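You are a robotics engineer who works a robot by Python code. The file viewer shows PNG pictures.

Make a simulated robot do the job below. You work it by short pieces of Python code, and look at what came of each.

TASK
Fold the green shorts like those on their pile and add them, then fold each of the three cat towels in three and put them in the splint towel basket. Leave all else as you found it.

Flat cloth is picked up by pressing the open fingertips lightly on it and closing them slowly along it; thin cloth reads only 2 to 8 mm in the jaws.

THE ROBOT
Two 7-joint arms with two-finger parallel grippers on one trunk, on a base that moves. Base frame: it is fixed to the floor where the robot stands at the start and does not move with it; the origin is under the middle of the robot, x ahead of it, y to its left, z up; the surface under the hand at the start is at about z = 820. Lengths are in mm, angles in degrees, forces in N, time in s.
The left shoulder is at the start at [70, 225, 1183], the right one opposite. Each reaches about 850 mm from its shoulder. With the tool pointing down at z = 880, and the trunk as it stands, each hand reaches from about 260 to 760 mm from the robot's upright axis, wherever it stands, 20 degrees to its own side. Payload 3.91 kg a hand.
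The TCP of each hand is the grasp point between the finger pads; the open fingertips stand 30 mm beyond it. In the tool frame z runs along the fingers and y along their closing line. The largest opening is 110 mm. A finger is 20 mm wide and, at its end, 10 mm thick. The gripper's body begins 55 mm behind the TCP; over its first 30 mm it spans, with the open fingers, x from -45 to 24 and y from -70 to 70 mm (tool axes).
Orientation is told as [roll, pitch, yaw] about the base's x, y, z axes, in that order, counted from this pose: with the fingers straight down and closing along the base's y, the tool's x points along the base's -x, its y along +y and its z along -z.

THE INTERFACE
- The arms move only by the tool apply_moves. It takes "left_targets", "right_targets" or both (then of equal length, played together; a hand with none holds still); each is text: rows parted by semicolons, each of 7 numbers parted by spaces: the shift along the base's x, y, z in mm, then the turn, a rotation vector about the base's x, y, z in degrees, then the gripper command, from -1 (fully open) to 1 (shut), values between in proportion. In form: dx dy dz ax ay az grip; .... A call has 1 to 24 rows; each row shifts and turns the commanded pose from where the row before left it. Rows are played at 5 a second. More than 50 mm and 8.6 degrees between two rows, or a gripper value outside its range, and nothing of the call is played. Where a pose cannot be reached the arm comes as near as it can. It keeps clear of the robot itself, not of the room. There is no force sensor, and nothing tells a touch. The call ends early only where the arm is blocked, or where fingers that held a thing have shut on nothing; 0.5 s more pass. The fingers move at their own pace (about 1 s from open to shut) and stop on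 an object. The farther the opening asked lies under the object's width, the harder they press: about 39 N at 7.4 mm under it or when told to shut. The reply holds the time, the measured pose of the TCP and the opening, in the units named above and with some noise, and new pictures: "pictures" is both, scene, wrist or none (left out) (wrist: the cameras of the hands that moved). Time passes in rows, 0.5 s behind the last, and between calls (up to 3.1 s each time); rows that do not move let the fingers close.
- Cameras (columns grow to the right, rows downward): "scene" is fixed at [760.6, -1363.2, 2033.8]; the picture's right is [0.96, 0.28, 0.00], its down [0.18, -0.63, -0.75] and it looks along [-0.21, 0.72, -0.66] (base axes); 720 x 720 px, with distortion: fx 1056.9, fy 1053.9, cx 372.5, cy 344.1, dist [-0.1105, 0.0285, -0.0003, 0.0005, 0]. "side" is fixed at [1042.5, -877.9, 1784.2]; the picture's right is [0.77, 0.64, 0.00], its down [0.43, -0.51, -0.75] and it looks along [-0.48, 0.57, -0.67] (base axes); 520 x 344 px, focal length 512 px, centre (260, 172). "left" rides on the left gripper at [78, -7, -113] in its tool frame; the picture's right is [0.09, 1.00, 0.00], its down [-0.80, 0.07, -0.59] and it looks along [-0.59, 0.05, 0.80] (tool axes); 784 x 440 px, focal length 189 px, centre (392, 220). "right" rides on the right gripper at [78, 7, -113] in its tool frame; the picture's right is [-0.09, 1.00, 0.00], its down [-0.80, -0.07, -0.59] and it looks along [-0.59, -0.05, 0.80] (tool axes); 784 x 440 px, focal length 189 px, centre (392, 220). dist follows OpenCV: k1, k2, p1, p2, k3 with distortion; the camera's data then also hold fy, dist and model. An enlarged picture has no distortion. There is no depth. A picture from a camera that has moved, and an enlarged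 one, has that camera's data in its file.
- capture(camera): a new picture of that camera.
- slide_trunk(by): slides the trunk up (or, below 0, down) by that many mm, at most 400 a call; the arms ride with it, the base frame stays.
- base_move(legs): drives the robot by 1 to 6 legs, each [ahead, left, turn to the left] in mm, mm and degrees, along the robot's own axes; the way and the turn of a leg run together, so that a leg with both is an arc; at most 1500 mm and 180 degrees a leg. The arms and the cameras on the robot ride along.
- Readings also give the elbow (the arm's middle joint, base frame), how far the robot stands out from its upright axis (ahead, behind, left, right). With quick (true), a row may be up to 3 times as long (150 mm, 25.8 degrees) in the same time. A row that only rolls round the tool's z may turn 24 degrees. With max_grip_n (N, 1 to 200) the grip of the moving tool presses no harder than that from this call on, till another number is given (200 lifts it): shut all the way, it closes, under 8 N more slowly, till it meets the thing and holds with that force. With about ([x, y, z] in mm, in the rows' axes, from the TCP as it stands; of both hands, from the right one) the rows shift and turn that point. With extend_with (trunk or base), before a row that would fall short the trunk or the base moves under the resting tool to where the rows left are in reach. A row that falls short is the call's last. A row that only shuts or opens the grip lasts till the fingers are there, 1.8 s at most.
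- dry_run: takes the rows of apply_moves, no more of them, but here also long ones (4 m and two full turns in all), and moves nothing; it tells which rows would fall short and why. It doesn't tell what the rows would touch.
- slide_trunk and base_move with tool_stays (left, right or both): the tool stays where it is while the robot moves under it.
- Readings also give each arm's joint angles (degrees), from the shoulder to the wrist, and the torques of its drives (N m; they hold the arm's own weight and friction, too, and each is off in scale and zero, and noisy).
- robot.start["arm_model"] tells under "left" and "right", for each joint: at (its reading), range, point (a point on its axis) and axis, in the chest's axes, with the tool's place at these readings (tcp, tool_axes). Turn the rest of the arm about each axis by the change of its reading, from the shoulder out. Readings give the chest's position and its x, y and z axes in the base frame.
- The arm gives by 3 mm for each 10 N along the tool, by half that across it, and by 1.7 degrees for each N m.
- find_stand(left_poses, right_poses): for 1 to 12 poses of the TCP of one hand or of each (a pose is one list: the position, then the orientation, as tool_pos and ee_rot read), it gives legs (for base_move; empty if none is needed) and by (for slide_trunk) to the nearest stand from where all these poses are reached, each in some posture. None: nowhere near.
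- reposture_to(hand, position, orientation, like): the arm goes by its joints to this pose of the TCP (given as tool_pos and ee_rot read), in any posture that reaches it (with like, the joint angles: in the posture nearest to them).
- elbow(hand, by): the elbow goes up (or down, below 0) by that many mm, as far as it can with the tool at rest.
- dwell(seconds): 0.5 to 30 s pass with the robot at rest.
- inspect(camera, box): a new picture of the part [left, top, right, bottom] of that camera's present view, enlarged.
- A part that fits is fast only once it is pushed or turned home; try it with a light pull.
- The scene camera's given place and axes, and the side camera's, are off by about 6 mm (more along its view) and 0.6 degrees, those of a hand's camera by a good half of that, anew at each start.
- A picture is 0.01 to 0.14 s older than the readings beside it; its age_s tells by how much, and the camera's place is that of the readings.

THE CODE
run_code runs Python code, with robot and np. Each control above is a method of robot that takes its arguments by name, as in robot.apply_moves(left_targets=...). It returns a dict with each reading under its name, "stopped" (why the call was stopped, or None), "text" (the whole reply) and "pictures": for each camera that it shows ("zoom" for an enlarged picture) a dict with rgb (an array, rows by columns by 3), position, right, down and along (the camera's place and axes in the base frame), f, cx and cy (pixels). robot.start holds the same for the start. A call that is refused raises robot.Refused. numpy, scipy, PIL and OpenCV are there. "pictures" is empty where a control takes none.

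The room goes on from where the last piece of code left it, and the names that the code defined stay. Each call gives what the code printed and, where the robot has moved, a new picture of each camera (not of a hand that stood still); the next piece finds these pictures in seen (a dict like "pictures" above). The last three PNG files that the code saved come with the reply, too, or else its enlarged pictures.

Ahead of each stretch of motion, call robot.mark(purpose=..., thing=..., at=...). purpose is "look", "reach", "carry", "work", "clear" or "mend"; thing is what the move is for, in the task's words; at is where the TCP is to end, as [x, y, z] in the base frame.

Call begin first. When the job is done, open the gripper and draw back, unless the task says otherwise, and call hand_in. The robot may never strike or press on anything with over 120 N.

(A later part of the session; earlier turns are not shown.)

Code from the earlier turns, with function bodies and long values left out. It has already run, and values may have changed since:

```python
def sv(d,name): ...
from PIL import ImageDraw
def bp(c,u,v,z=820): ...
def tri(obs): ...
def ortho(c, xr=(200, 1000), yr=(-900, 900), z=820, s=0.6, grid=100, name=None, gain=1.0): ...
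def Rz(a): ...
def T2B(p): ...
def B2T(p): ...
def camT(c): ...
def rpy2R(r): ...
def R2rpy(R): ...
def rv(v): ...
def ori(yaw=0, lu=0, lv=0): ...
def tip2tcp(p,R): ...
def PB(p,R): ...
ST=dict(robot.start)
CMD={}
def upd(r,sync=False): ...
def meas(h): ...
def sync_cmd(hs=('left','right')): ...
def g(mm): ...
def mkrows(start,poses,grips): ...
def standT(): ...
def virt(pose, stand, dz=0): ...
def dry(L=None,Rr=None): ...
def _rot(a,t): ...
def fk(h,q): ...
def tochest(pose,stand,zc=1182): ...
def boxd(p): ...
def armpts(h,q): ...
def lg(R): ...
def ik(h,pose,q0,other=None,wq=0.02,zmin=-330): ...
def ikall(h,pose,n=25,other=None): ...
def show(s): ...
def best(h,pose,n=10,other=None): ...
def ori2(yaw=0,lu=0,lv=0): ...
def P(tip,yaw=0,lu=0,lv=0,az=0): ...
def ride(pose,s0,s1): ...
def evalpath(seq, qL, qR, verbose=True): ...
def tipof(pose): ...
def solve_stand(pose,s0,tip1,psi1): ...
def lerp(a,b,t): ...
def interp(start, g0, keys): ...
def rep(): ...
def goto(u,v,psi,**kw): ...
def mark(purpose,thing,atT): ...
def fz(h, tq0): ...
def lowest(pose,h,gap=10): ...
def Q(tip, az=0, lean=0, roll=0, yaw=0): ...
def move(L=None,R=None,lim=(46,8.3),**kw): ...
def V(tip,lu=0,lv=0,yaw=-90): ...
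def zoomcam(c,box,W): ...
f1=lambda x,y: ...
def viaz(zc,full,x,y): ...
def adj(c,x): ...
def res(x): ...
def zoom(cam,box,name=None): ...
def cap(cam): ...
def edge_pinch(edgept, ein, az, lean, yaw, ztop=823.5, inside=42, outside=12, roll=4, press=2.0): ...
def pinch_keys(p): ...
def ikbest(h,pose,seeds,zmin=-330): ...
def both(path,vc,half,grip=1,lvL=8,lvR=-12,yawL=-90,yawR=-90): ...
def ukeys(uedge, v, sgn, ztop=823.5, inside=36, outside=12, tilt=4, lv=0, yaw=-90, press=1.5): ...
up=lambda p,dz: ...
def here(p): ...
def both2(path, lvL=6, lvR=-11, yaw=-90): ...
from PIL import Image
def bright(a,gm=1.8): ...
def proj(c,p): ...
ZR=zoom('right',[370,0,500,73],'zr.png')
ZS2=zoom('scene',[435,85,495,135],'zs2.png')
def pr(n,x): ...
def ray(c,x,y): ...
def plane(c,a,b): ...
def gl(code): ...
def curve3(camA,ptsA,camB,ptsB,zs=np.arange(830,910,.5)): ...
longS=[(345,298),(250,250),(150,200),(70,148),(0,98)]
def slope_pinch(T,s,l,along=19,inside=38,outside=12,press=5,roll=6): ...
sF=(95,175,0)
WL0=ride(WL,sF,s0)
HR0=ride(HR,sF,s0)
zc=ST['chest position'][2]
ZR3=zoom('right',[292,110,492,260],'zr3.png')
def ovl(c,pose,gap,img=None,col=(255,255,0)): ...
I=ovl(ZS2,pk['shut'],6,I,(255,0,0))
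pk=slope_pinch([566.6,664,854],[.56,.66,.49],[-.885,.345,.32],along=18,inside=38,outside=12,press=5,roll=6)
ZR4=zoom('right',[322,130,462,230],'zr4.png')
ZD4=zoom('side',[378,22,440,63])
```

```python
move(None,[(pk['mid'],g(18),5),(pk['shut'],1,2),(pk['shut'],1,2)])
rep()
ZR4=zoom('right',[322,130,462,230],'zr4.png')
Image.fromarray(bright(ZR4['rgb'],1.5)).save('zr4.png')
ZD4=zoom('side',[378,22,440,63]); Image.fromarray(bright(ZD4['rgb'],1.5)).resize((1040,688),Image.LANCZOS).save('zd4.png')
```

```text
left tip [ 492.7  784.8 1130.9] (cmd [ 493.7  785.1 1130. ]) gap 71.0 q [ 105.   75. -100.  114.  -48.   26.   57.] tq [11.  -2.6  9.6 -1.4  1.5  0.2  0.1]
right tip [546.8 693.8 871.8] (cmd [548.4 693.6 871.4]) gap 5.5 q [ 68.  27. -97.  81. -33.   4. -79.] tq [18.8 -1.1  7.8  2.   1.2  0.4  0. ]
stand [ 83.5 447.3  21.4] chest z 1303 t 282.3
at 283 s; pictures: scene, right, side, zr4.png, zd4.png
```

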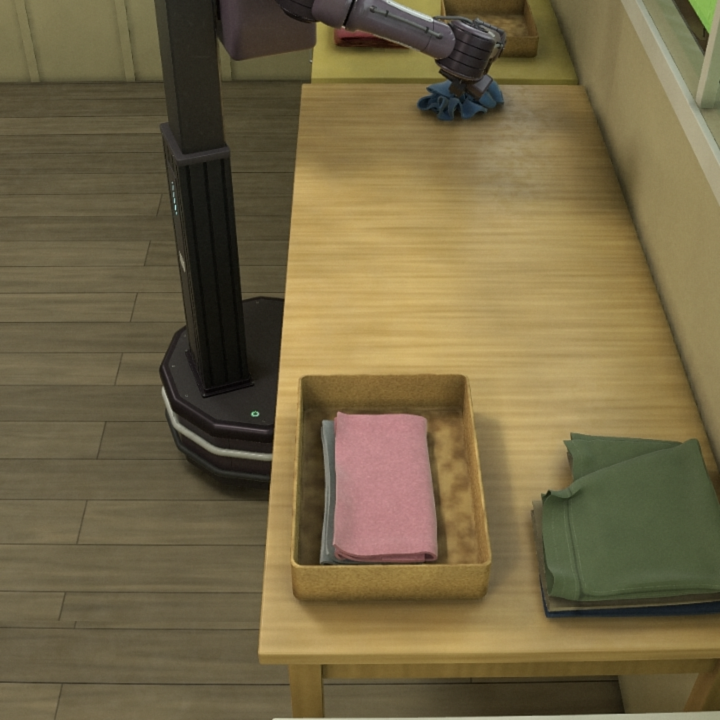

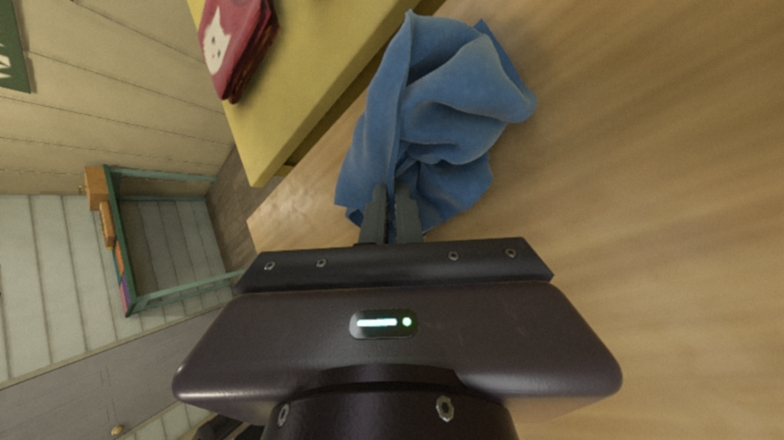

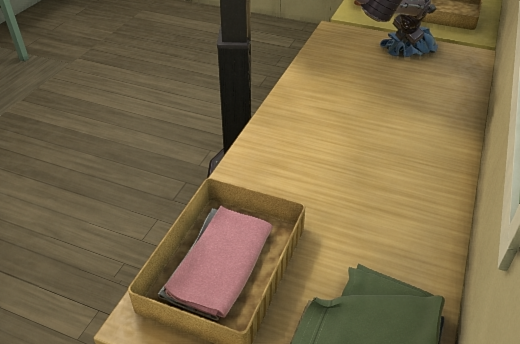

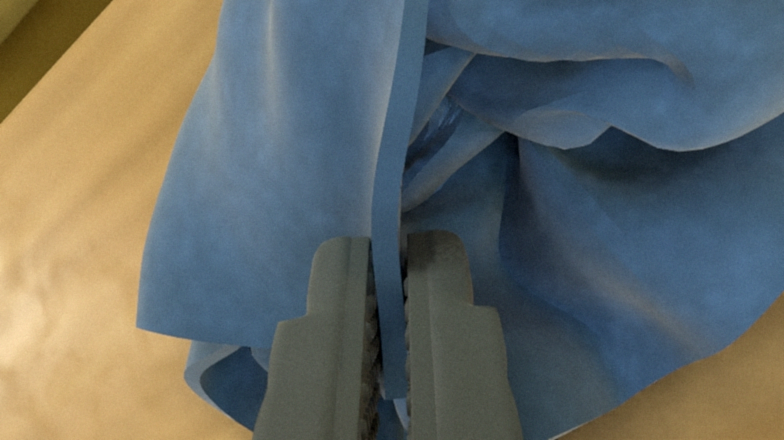

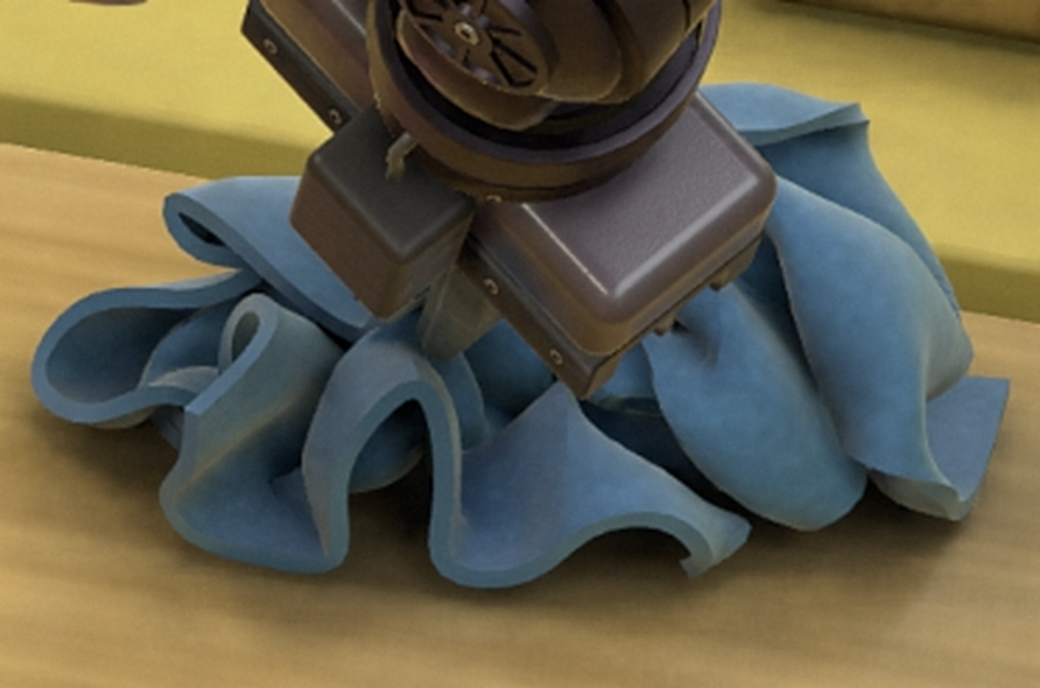

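```python
mark('carry','blue cat towel',tipof(HR0))
A0=up(pk['shut'],50); A1=lerp(A0,HR0,0.18)
move(None,[(A0,1,3),(A1,1,3)])
rep()
ZR4=zoom('right',[292,110,492,260],'zr4.png')
Image.fromarray(bright(ZR4['rgb'],1.5)).save('zr4.png')
ZD4=zoom('side',[368,0,458,60]); Image.fromarray(bright(ZD4['rgb'],1.5)).resize((1040,688),Image.LANCZOS).save('zd4.png')
ZL4=zoom('left',[290,0,490,150]); Image.fromarray(bright(ZL4['rgb'],2)).save('zl4.png')
```

```text
left tip [ 493.2  785.2 1130.6] (cmd [ 493.7  785.1 1130. ]) gap 71.0 q [ 105.   75. -100.  114.  -48.   26.   57.] tq [10.7 -2.3  9.8 -1.   1.5  0.2  0.1]
right tip [562.1 665.1 994.2] (cmd [563.4 664.9 993.7]) gap 5.5 q [ 84.  35. -95.  99. -46.  -2. -74.] tq [18.5  0.6  8.4  0.9  1.3  0.  -0. ]
stand [ 83.5 447.3  21.4] chest z 1303 t 284.4
at 285 s; pictures: scene, right, side, zr4.png, zd4.png, zl4.png
```

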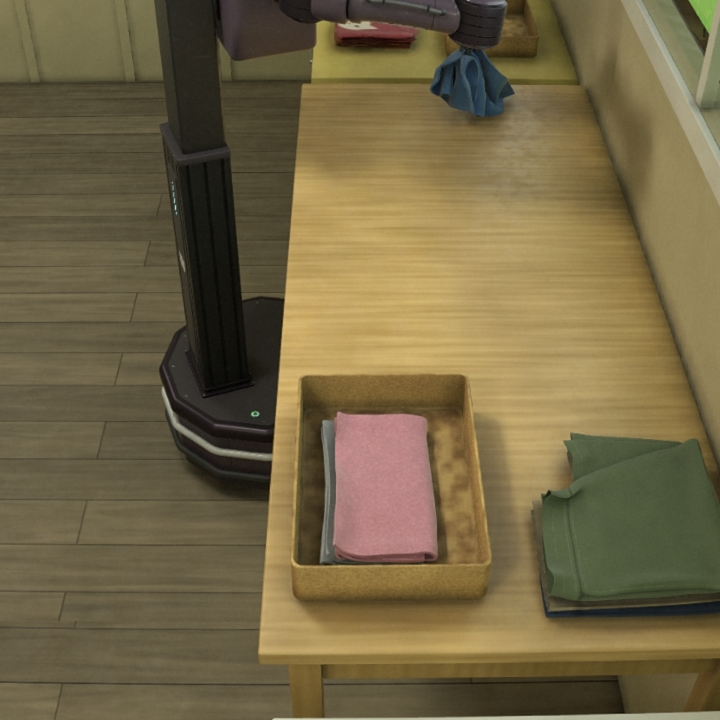

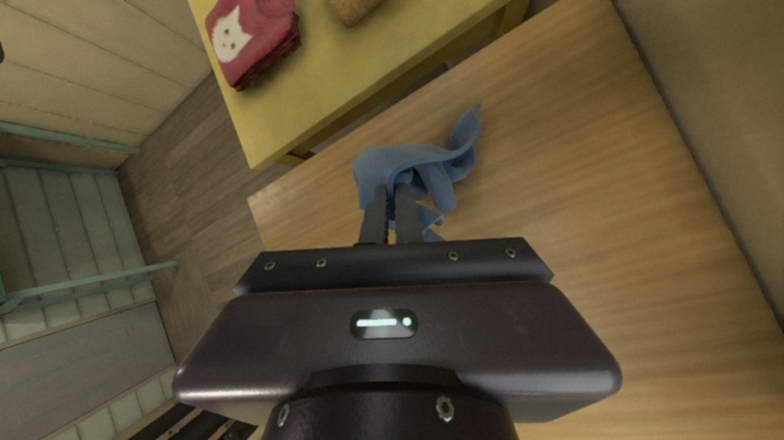

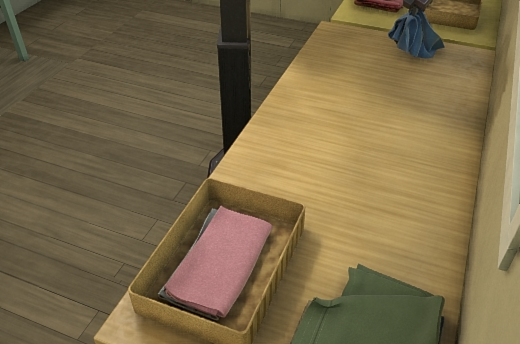

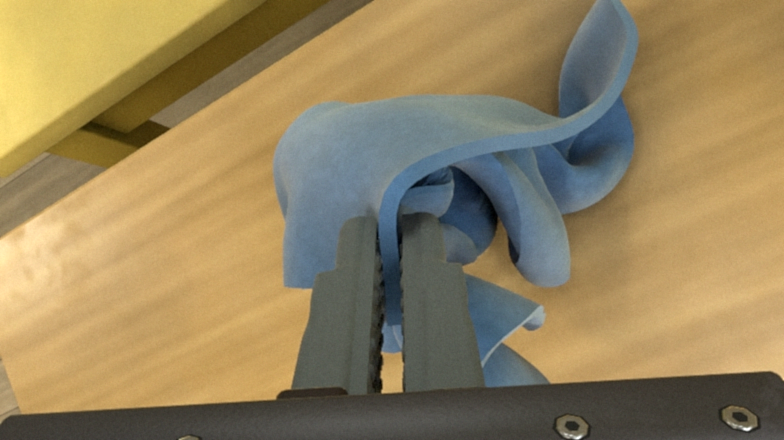

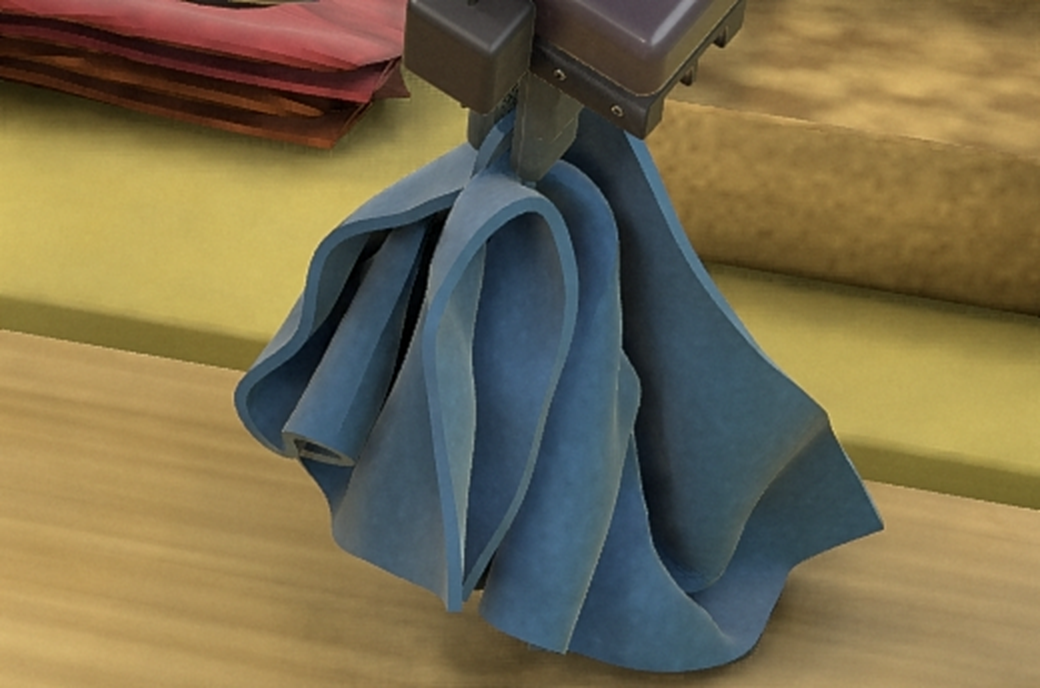

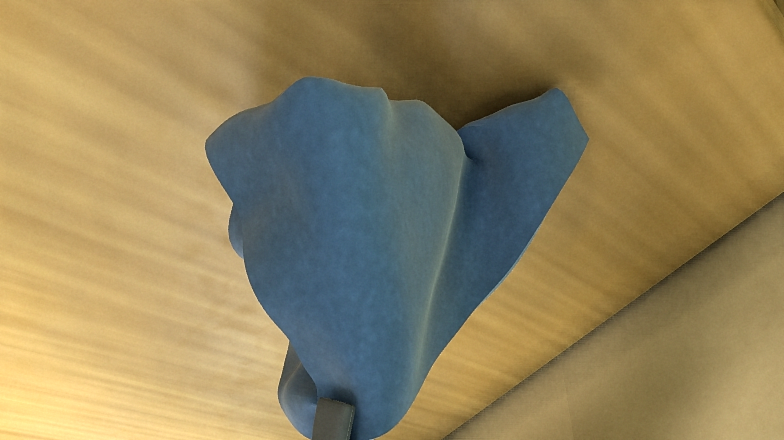

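```python
s0=standT()
HB=P([600,100,1230],-62,-22,-8); HB0=ride(HB,sF,s0)
qL=np.array(ST['left_joint angles']); qR=np.array(ST['right_joint angles'])
evalpath([(WL0,HB0,s0,zc),(P([600,230,1000],-90,-10,60),HB,sF,zc),(P([600,230,1000],-90,-10,80),HB,sF,zc)],qL,qR)
print(lowest(P([600,230,1000],-90,-10,80),'left',60))
mark('carry','blue cat towel',tipof(HB))
move(None,[(HB0,1,8)])
goto(*sF)
rep()
ZS5=zoom('scene',[380,0,640,260],'zs5.png')
ZL5=zoom('left',[250,0,530,190]); Image.fromarray(bright(ZL5['rgb'],2)).save('zl5.png')
```

```text
L [ 104.   73. -101.  112.  -47.   26.   57.] err 0.0 mar 32 clr 268 elbow [169. 505.  24.] 
   R [ 140.   30. -113.  108.  -67.   22. -126.] err 0.0 mar 17 clr 156 elbow [ 244. -362.  201.] | apart 228
L [  78.   58. -103.  102.  -18.   24.   55.] err 0.0 mar 42 clr 259 elbow [236. 468. -40.] 
   R [ 142.   29. -116.  109.  -64.   23. -125.] err 0.0 mar 20 clr 153 elbow [ 239. -359.  208.] | apart 220
L [ 62.  57. -98.  94.   2.  40.  57.] err 0.0 mar 49 clr 258 elbow [224. 464. -85.] 
   R [ 142.   29. -116.  109.  -64.   23. -125.] err 0.0 mar 20 clr 152 elbow [ 238. -359.  209.] | apart 251
{'body': np.float64(989.0), 'tips': np.float64(989.0), 'cam': np.float64(924.0), 'wrist': np.float64(978.0), 'umax': np.float64(654.0)}
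left tip [ 601.5  341.1 1131. ] (cmd [ 601.5  341.1 1131. ]) gap 71.0 q [ 107.   74. -103.  114.  -47.   26.   57.] tq [10.8 -2.4  9.4 -1.6  1.4  0.4  0.1]
right tip [ 601.9  102.  1230.9] (cmd [ 601.9  102.  1230.9]) gap 5.2 q [ 138.   32. -108.  109.  -71.   20. -127.] tq [14.2 -0.8  6.4 -5.2  0.5 -0.3  0.1]
stand [ 93.5 169.3   0.2] chest z 1303 t 290.3
at 291 s; pictures: scene, right, left, side, zs5.png, zl5.png
```

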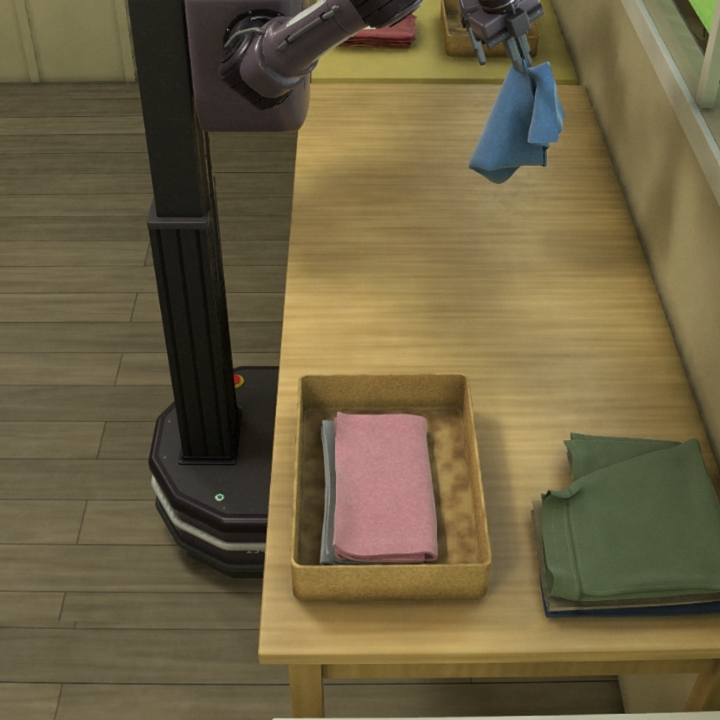

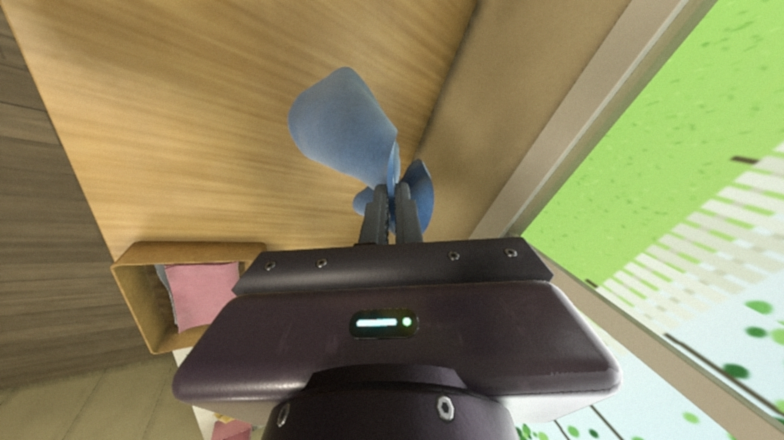

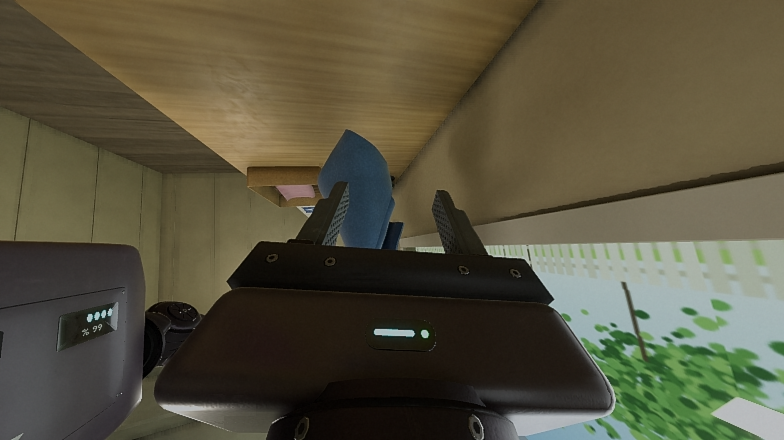

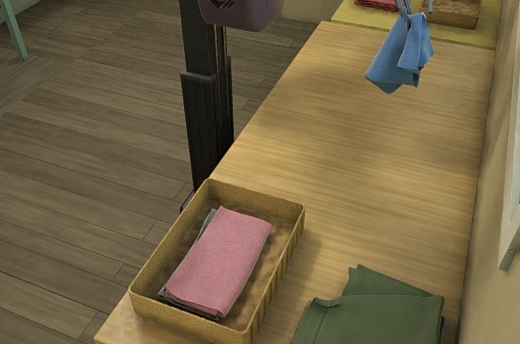

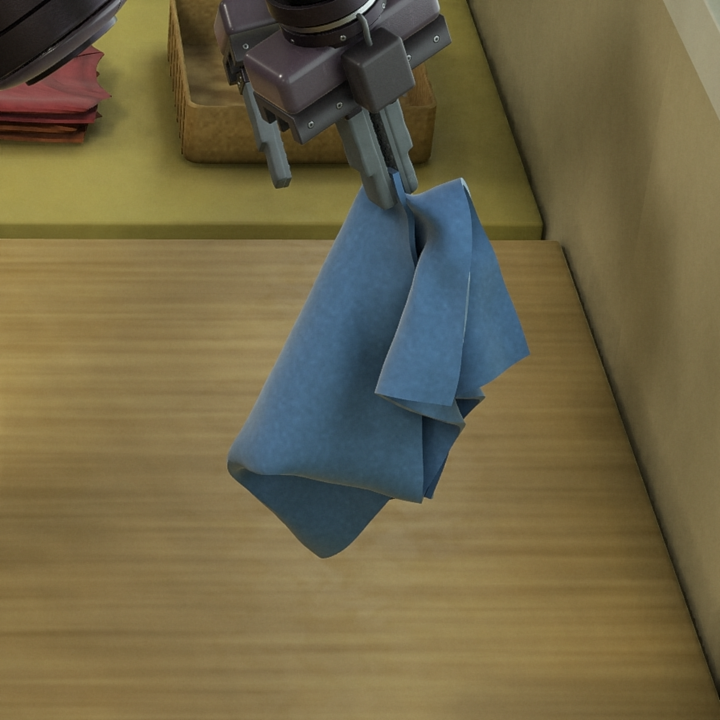

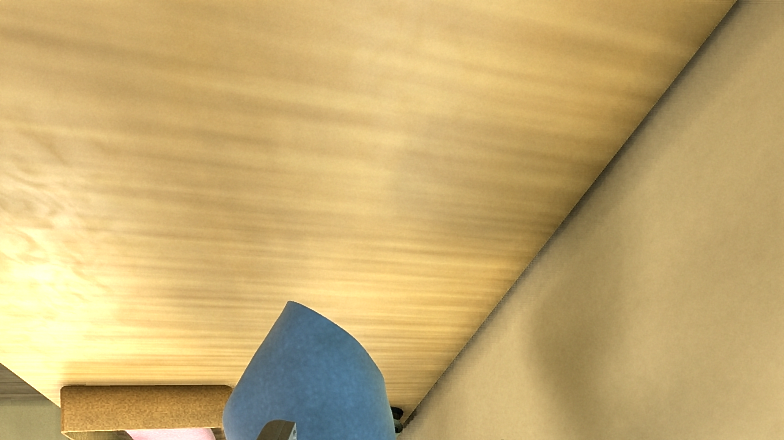

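```python
ZS5=zoom('scene',[455,55,590,190]); Image.fromarray(bright(ZS5['rgb'],1.4)).save('zs5.png')
ZD5=zoom('side',[330,4,470,98]); Image.fromarray(bright(ZD5['rgb'],1.3)).resize((1040,688),Image.LANCZOS).save('zd5.png')
ZL5=zoom('left',[270,118,470,255]); Image.fromarray(bright(ZL5['rgb'],2.2)).save('zl5.png')
ZR5=zoom('right',[240,60,500,245])
```

```text
at 295 s; pictures: zs5.png, zd5.png, zl5.png
```

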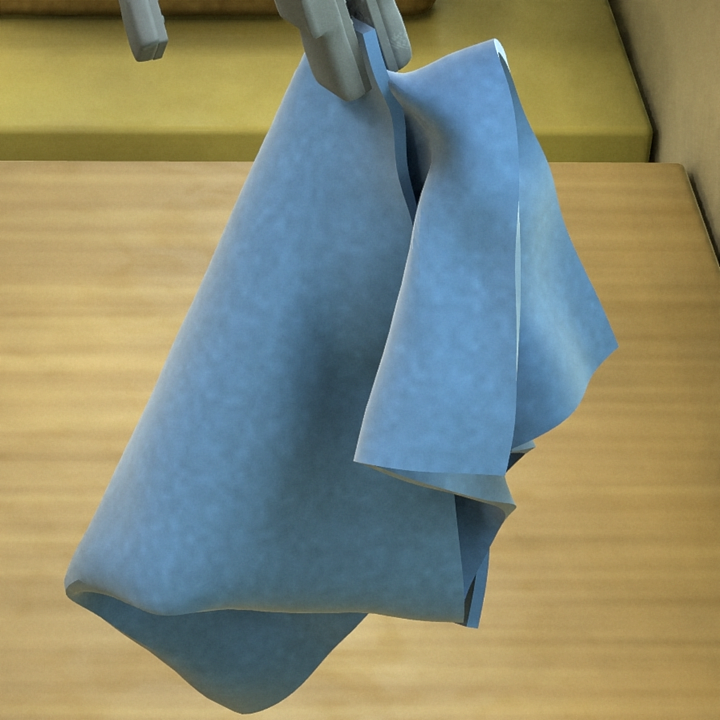

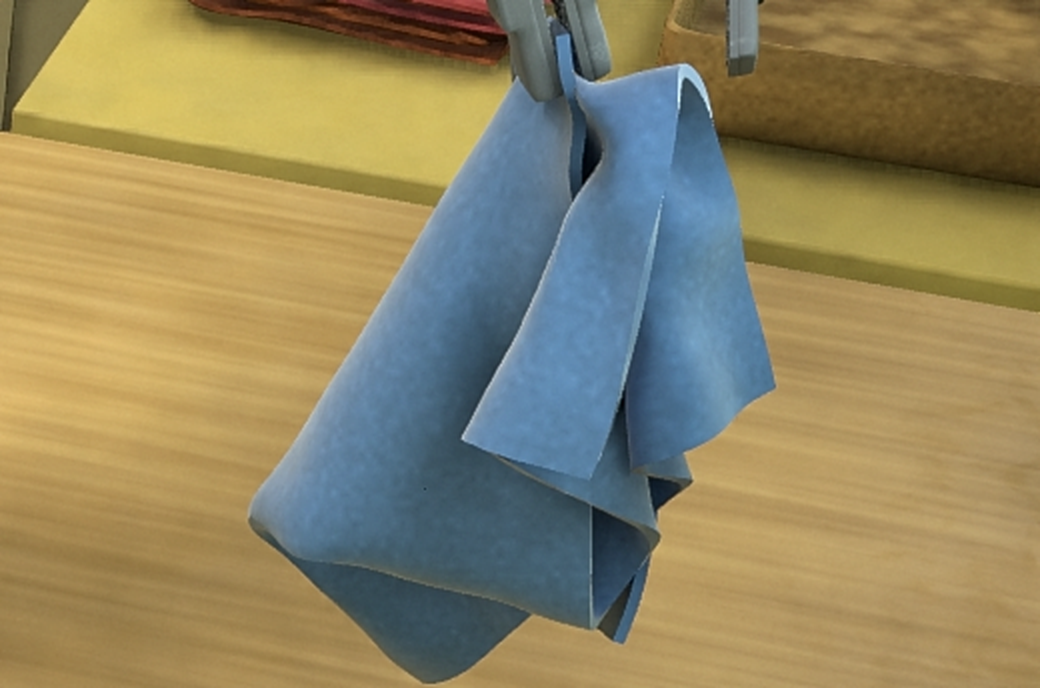

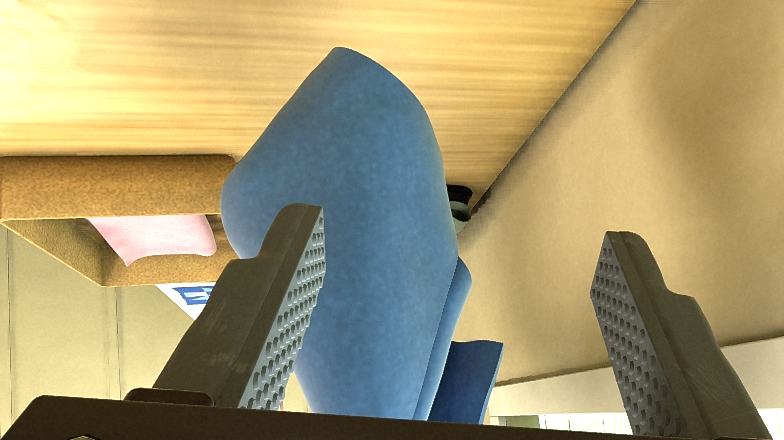

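```python
ZR6=zoom('right',[330,120,470,240]); Image.fromarray(bright(ZR6['rgb'],1.3)).save('zr6.png')
ZS6=zoom('scene',[500,45,560,105]); Image.fromarray(bright(ZS6['rgb'],1.5)).save('zs6.png')
ZS7=zoom('scene',[510,105,580,175]); Image.fromarray(bright(ZS7['rgb'],1.6)).save('zs7.png')
```

```text
at 296 s; pictures: zr6.png, zs6.png, zs7.png
```

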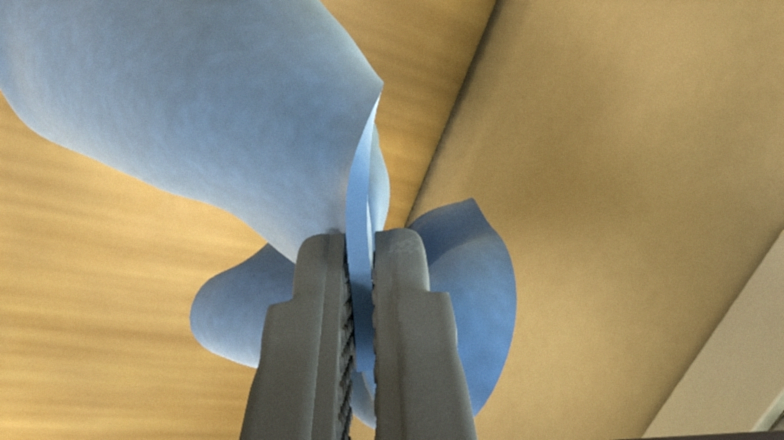

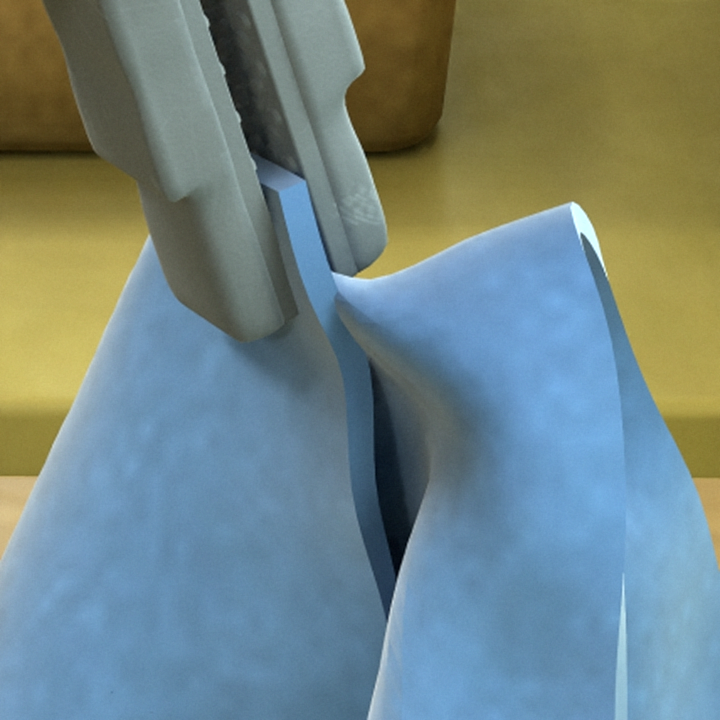

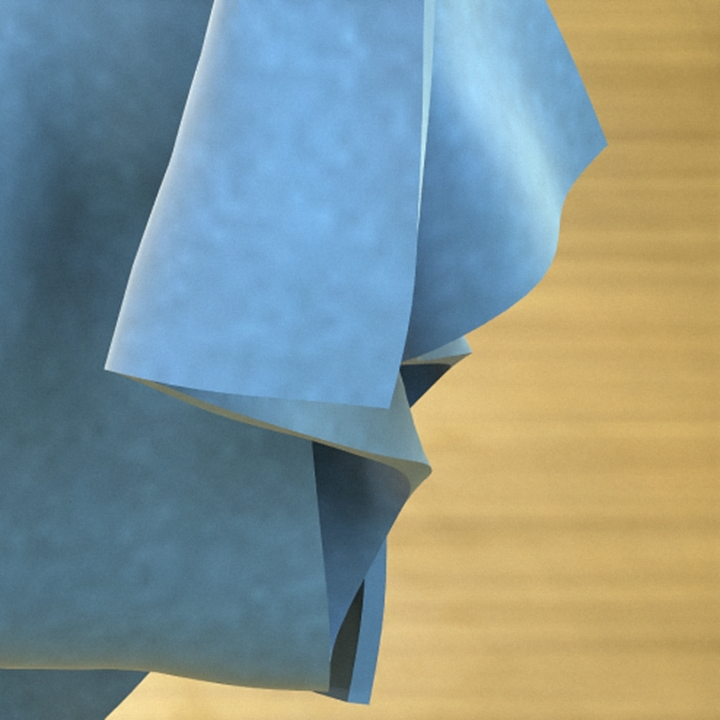

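```python
def t3(n,*o):
    x=tri(list(o)); print(n,np.round(x[0],1),x[1]); return x[0]
T4=t3('T4',(ZS5,618,347),(ZD5,387.5,193.5))
t3('T4 +L',(ZS5,618,347),(ZD5,387.5,193.5),(ZL5,503,342))
t3('T4 +R',(ZS5,618,347),(ZD5,387.5,193.5),(ZR6,472,199))
T2=t3('T2',(ZS5,505,475),(ZD5,296,238))
t3('T2 fold',(ZS5,354,461),(ZD5,231,219))
t3('arch',(ZS5,497,40),(ZD5,341,33))
T3=t3('T3',(ZS5,478,627),(ZD5,312,321))
t3('T4 long fold',(ZS5,512,452),(ZD5,316,235))
t3('tip a',(ZS5,535,447),(ZD5,346,240))
t3('tip b',(ZS5,516,508),(ZD5,329,269))
t3('tip c',(ZS5,464,622),(ZD5,297,314))
t3('bottom',(ZS5,245,712),(ZD5,215,341))
t3('bottom+L',(ZS5,245,712),(ZD5,215,341),(ZL5,340,47))
t3('left',(ZS5,66,588),(ZD5,125,260))
t3('T1',(ZS5,372,28),(ZD5,284,17))
print(tipof(CMD['right']))
```

```text
T4 [ 694.6   83.1 1140. ] [0.7, 0.7]
T4 +L [ 695.3   93.6 1133.8] [1.6, 1.6, 1.0]
T4 +R [ 697.4  102.3 1130.7] [2.2, 3.4, 2.9]
T2 [ 647.     6.  1137.2] [0.5, 0.5]
T2 fold [ 601.2   22.1 1133. ] [0.5, 0.5]
arch [ 642.    82.4 1247.7] [0.4, 0.4]
T3 [ 663.8   99.3 1021.6] [0.5, 0.5]
T4 long fold [ 656.7   46.6 1120.7] [0.6, 0.6]
tip a [ 674.4   96.1 1093.7] [0.6, 0.6]
tip b [ 668.2   83.7 1076.7] [1.5, 1.5]
tip c [ 653.8   74.9 1039.3] [0.1, 0.1]
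bottom [592.9 141.8 960.2] [0.2, 0.2]
bottom+L [593.9 153.  953. ] [0.8, 2.2, 1.4]
left [ 520.7  100.5 1038.5] [1.1, 1.1]
T1 [ 603.3   89.5 1248.8] [0.0, 0.0]
[ 601.90846025  101.95877413 1230.94838164]
at 296 s; pictures: none, as the robot has not moved
```

```python
def turnz(pose,deg,newtip):
    R_=Rz(np.radians(deg))@pose[1]; return tip2tcp(np.array(newtip,float),R_),R_
def air(T,s,l,hand,along=18,depth=28,back=0,side=0):
    l=np.array(l,float); l/=np.linalg.norm(l); s=np.array(s,float); s-=l*(s@l); s/=np.linalg.norm(s)
    xt=-s if hand=='left' else s; yt=np.cross(l,xt); R_=np.stack([xt,yt,l],1)
    return tip2tcp(np.array(T,float)+s*along+l*(depth-back)+yt*side,R_),R_
s1=standT(); qL=np.array(ST['left_joint angles']); qR=np.array(ST['right_joint angles'])
g0=tipof(CMD['right']); off=np.array([696,95,1133.])-g0
for deg,nt in [(30,[570,70,1230]),(35,[570,70,1230]),(40,[590,40,1230])]:
    HB2=turnz(CMD['right'],deg,nt); A_=Rz(np.radians(deg))
    T4n=np.array(nt)+A_@off; sn=A_@np.array([-.4,0,.9]); ln=A_@np.array([-.68,-.67,-.35])
    G4=air(T4n,sn,ln,'left'); print(deg,T4n.round(),G4[1].round(2).T,lowest(G4,'left',40))
    evalpath([(air(T4n,sn,ln,'left',back=90),HB2,s1,zc),(G4,HB2,s1,zc)],qL,qR)
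```

```text
30 [ 655.  111. 1132.] [[ 0.36  0.24 -0.9 ]
 [ 0.9  -0.35  0.27]
 [-0.25 -0.91 -0.34]] {'body': np.float64(1128.0), 'tips': np.float64(1122.0), 'cam': np.float64(1086.0), 'wrist': np.float64(1139.0), 'umax': np.float64(762.0)}
L [  95.   32. -102.   68.  -28.   67.   43.] err 0.0 mar 45 clr 238 elbow [329. 367.  19.] 
   R [ 148.   41. -124.  114.  -55.   32. -157.] err 0.0 mar 15 clr 167 elbow [ 201. -411.  196.] | apart 136
L [ 89.  26. -99.  71. -25.  56.  46.] err 0.0 mar 48 clr 228 elbow [344. 337.  -5.] 
   R [ 151.   39. -127.  115.  -52.   33. -156.] err 0.0 mar 16 clr 163 elbow [ 194. -406.  205.] | apart 95
35 [ 651.  118. 1132.] [[ 0.34  0.27 -0.9 ]
 [ 0.92 -0.27  0.27]
 [-0.17 -0.92 -0.34]] {'body': np.float64(1128.0), 'tips': np.float64(1122.0), 'cam': np.float64(1086.0), 'wrist': np.float64(1139.0), 'umax': np.float64(743.0)}
L [ 93.  39. -98.  77. -28.  59.  45.] err 0.0 mar 49 clr 249 elbow [312. 396.  11.] 
   R [ 151.   40. -128.  114.  -51.   35. -162.] err 0.0 mar 10 clr 167 elbow [ 195. -407.  204.] | apart 136
L [ 88.  31. -96.  78. -25.  49.  48.] err 0.0 mar 51 clr 236 elbow [334. 359. -12.] 
   R [ 152.   39. -129.  114.  -49.   35. -161.] err 0.0 mar 11 clr 166 elbow [ 192. -405.  207.] | apart 95
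40 [ 667.   95. 1132.] [[ 0.32  0.3  -0.9 ]
 [ 0.94 -0.19  0.27]
 [-0.09 -0.93 -0.34]] {'body': np.float64(1128.0), 'tips': np.float64(1122.0), 'cam': np.float64(1086.0), 'wrist': np.float64(1139.0), 'umax': np.float64(742.0)}
L [ 91.  38. -95.  79. -26.  51.  49.] err 0.0 mar 52 clr 248 elbow [315. 393.   3.] 
   R [ 152.   40. -135.  109.  -48.   39. -172.] err 0.1 mar 0 clr 185 elbow [ 189. -409.  205.] | apart 136
L [ 86.  28. -94.  76. -23.  43.  51.] err 0.0 mar 51 clr 231 elbow [340. 346. -18.] 
   R [ 152.   40. -135.  109.  -48.   39. -172.] err 0.1 mar 0 clr 185 elbow [ 189. -409.  205.] | apart 95
at 296 s; pictures: none, as the robot has not moved
```

```python
deg,nt=30,[570,70,1230]
HB2=turnz(CMD['right'],deg,nt); A_=Rz(np.radians(deg))
T4n=np.array(nt)+A_@off; sn=A_@np.array([-.4,0,.9]); ln=A_@np.array([-.68,-.67,-.35])
mark('reach','blue cat towel',tipof(air(T4n,sn,ln,'left')))
move([(air(T4n,sn,ln,'left',back=85),g(42),8)],[(HB2,1,8)])
rep()
ZS5=zoom('scene',[455,55,590,190]); Image.fromarray(bright(ZS5['rgb'],1.4)).save('zs5.png')
ZD5=zoom('side',[330,4,470,98]); Image.fromarray(bright(ZD5['rgb'],1.3)).resize((1040,688),Image.LANCZOS).save('zd5.png')
ZL5=zoom('left',[290,118,490,255]); Image.fromarray(bright(ZL5['rgb'],2.2)).save('zl5.png')
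```

```text
left tip [ 663.6  159.3 1167.1] (cmd [ 662.7  158.2 1167.9]) gap 42.5 q [  94.   34. -100.   72.  -29.   64.   43.] tq [19.4  0.5  9.3 -1.3  1.3  0.6  0.1]
right tip [ 570.8   70.4 1229.4] (cmd [ 570.   70. 1230.]) gap 5.0 q [ 138.   46. -110.  116.  -66.   28. -160.] tq [13.5 -2.9  6.9 -4.5  0.9 -0.2 -0. ]
stand [ 93.4 169.5   0.2] chest z 1305 t 298.6
at 299 s; pictures: scene, right, left, side, zs5.png, zd5.png, zl5.png
```

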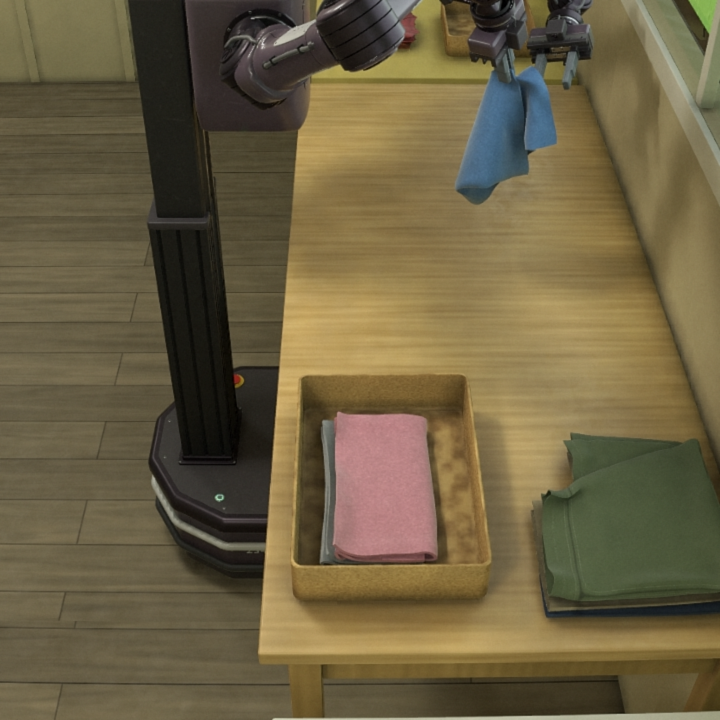

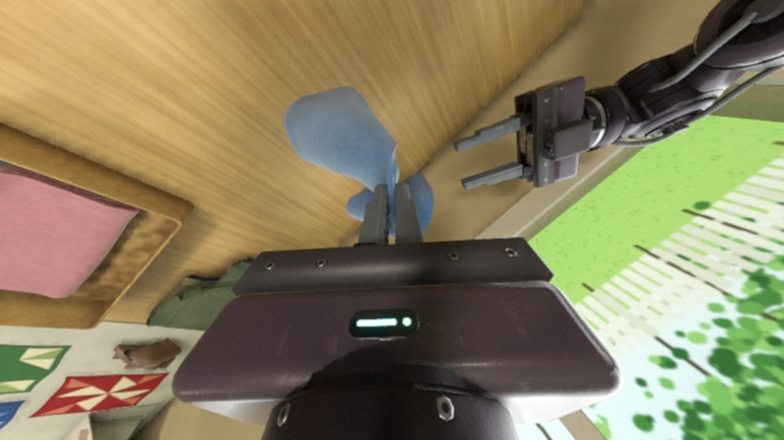

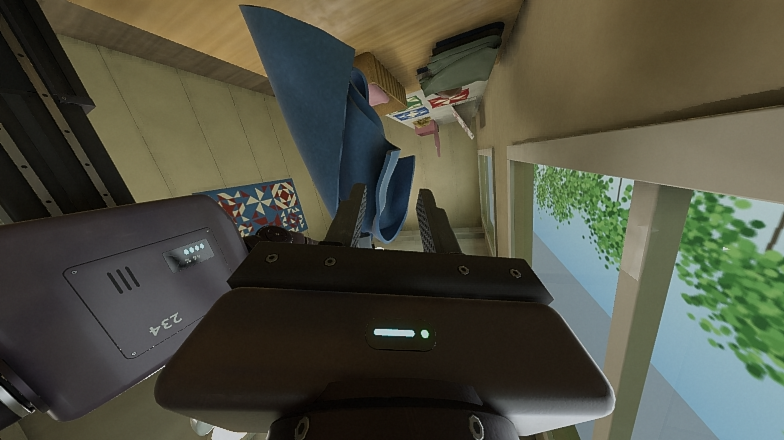

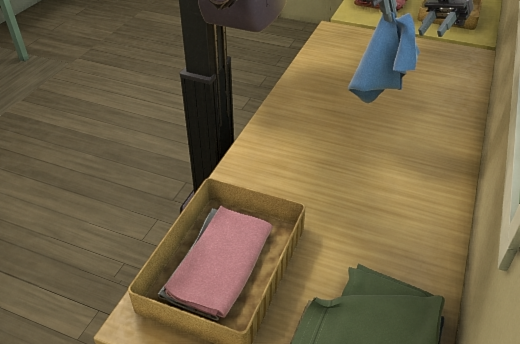

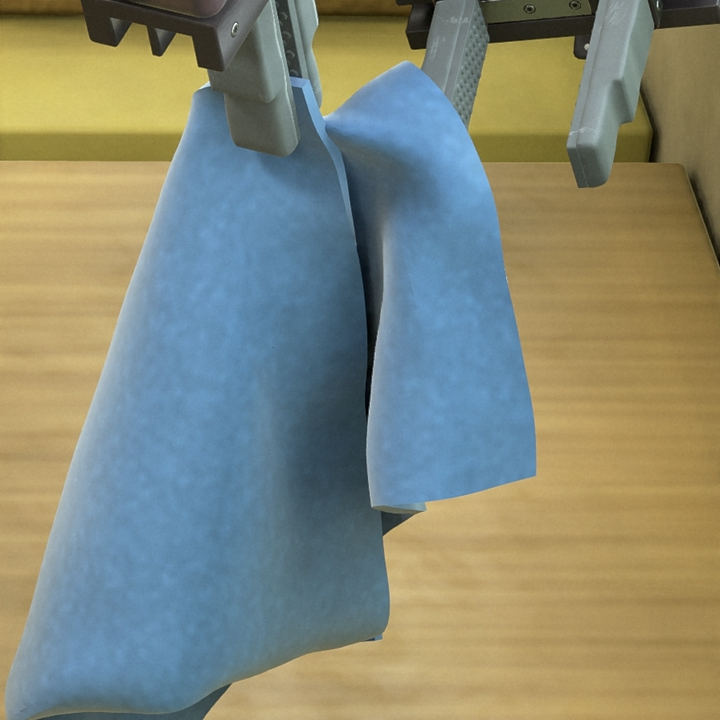

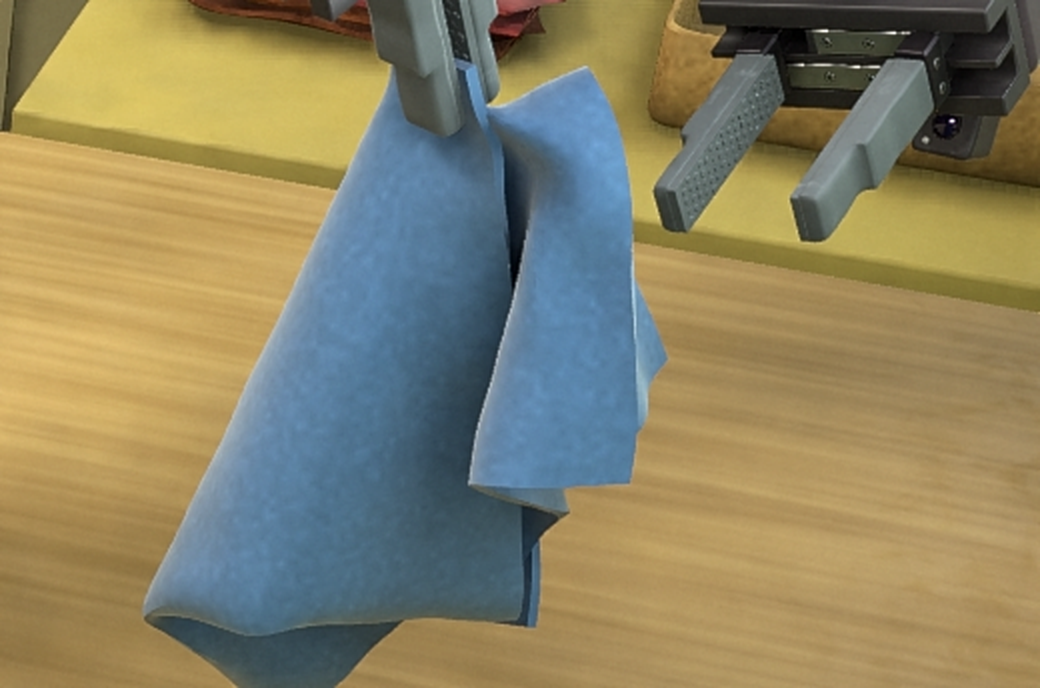

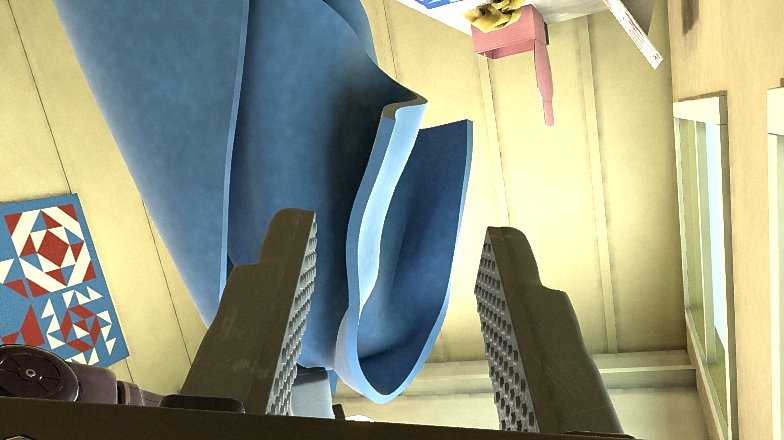

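```python
T4=t3('T4',(ZL5,388,113),(ZD5,333.5,180))
T2=t3('T2',(ZL5,470,121),(ZD5,315,241.5),(ZS5,536,476))
t3('T2 sd',(ZD5,315,241.5),(ZS5,536,476))
AR=t3('arch',(ZL5,380,400),(ZD5,294,34),(ZS5,410,62))
ZR5=zoom('right',[330,120,470,240]); Image.fromarray(bright(ZR5['rgb'],1.3)).save('zr5.png')
print(T4n)
# finger tips as seen, for the camera's offset
pl=meas('left'); 
for sg in (-1,1): print(proj(ZL5,pl[0]+pl[1]@np.array([10,sg*21.2,30])),proj(ZD5,pl[0]+pl[1]@np.array([-10,sg*21.2,30]))*2)
print('short'); curve3(ZL5,[(388,113),(372,170),(355,225)],ZD5,[(333.5,180),(326,160),(317,135),(308,100)],zs=np.arange(1100,1230,.5))
t3('long 1',(ZL5,424,100),(ZD5,323,213))
```

```text
T4 [ 653.4  114.6 1129.2] [3.1, 3.1]
T2 [ 657.    11.7 1134.5] [3.4, 2.2, 1.7]
T2 sd [ 658.8   15.  1131.9] [0.8, 0.8]
arch [ 613.4   84.3 1242. ] [3.5, 1.5, 3.0]
[ 654.96505077  111.0192947  1132.05161836]
[322.55623193 203.06345987] [672.83920316 178.59330892]
[486.28778464 216.45625155] [783.42011681 184.71402304]
short
(388, 113) [ 651.2  116.3 1131. ] 2.1
(372, 170) [ 641.7  115.6 1147.5] 2.8
(355, 225) [ 634.4  122.3 1164. ] 1.4
long 1 [ 653.8   72.8 1124.9] [3.1, 3.1]
at 302 s; pictures: zr5.png
```

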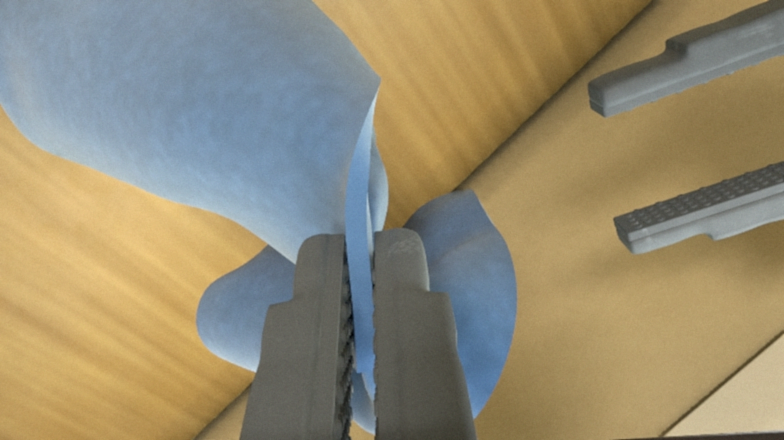

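```python
T4=np.array([652.5,114,1130.]); sn=[-.45,.03,.89]; ln=[-.13,-.96,-.25]
G4=air(T4,sn,ln,'left',along=18,depth=29)
print(tipof(G4).round(1))
move([(air(T4,sn,ln,'left',along=18,depth=29,back=40),g(36),2),(G4,g(36),3),(G4,1,4)],None)
rep()
ZD5=zoom('side',[370,0,470,66]); Image.fromarray(bright(ZD5['rgb'],1.3)).resize((1040,688),Image.LANCZOS).save('zd5.png')
ZL5=zoom('left',[310,130,470,245]); Image.fromarray(bright(ZL5['rgb'],2.2)).save('zl5.png')
ZR5=zoom('right',[370,120,510,240]); Image.fromarray(bright(ZR5['rgb'],1.3)).save('zr5.png')
```

```text
[ 640.    83.3 1138.2]
left tip [ 640.1   85.1 1137.3] (cmd [ 640.    83.3 1138.2]) gap 3.0 q [ 84.  34. -94.  83. -17.  45.  40.] tq [17.8  0.4 10.5  0.6  1.7  0.4  0.1]
right tip [ 570.8   70.3 1229.5] (cmd [ 570.   70. 1230.]) gap 5.0 q [ 139.   46. -110.  116.  -67.   28. -160.] tq [13.3 -2.9  6.9 -4.5  0.9 -0.2 -0.1]
stand [ 93.4 169.5   0.2] chest z 1303 t 307.3
at 308 s; pictures: scene, left, side, zd5.png, zl5.png, zr5.png
```

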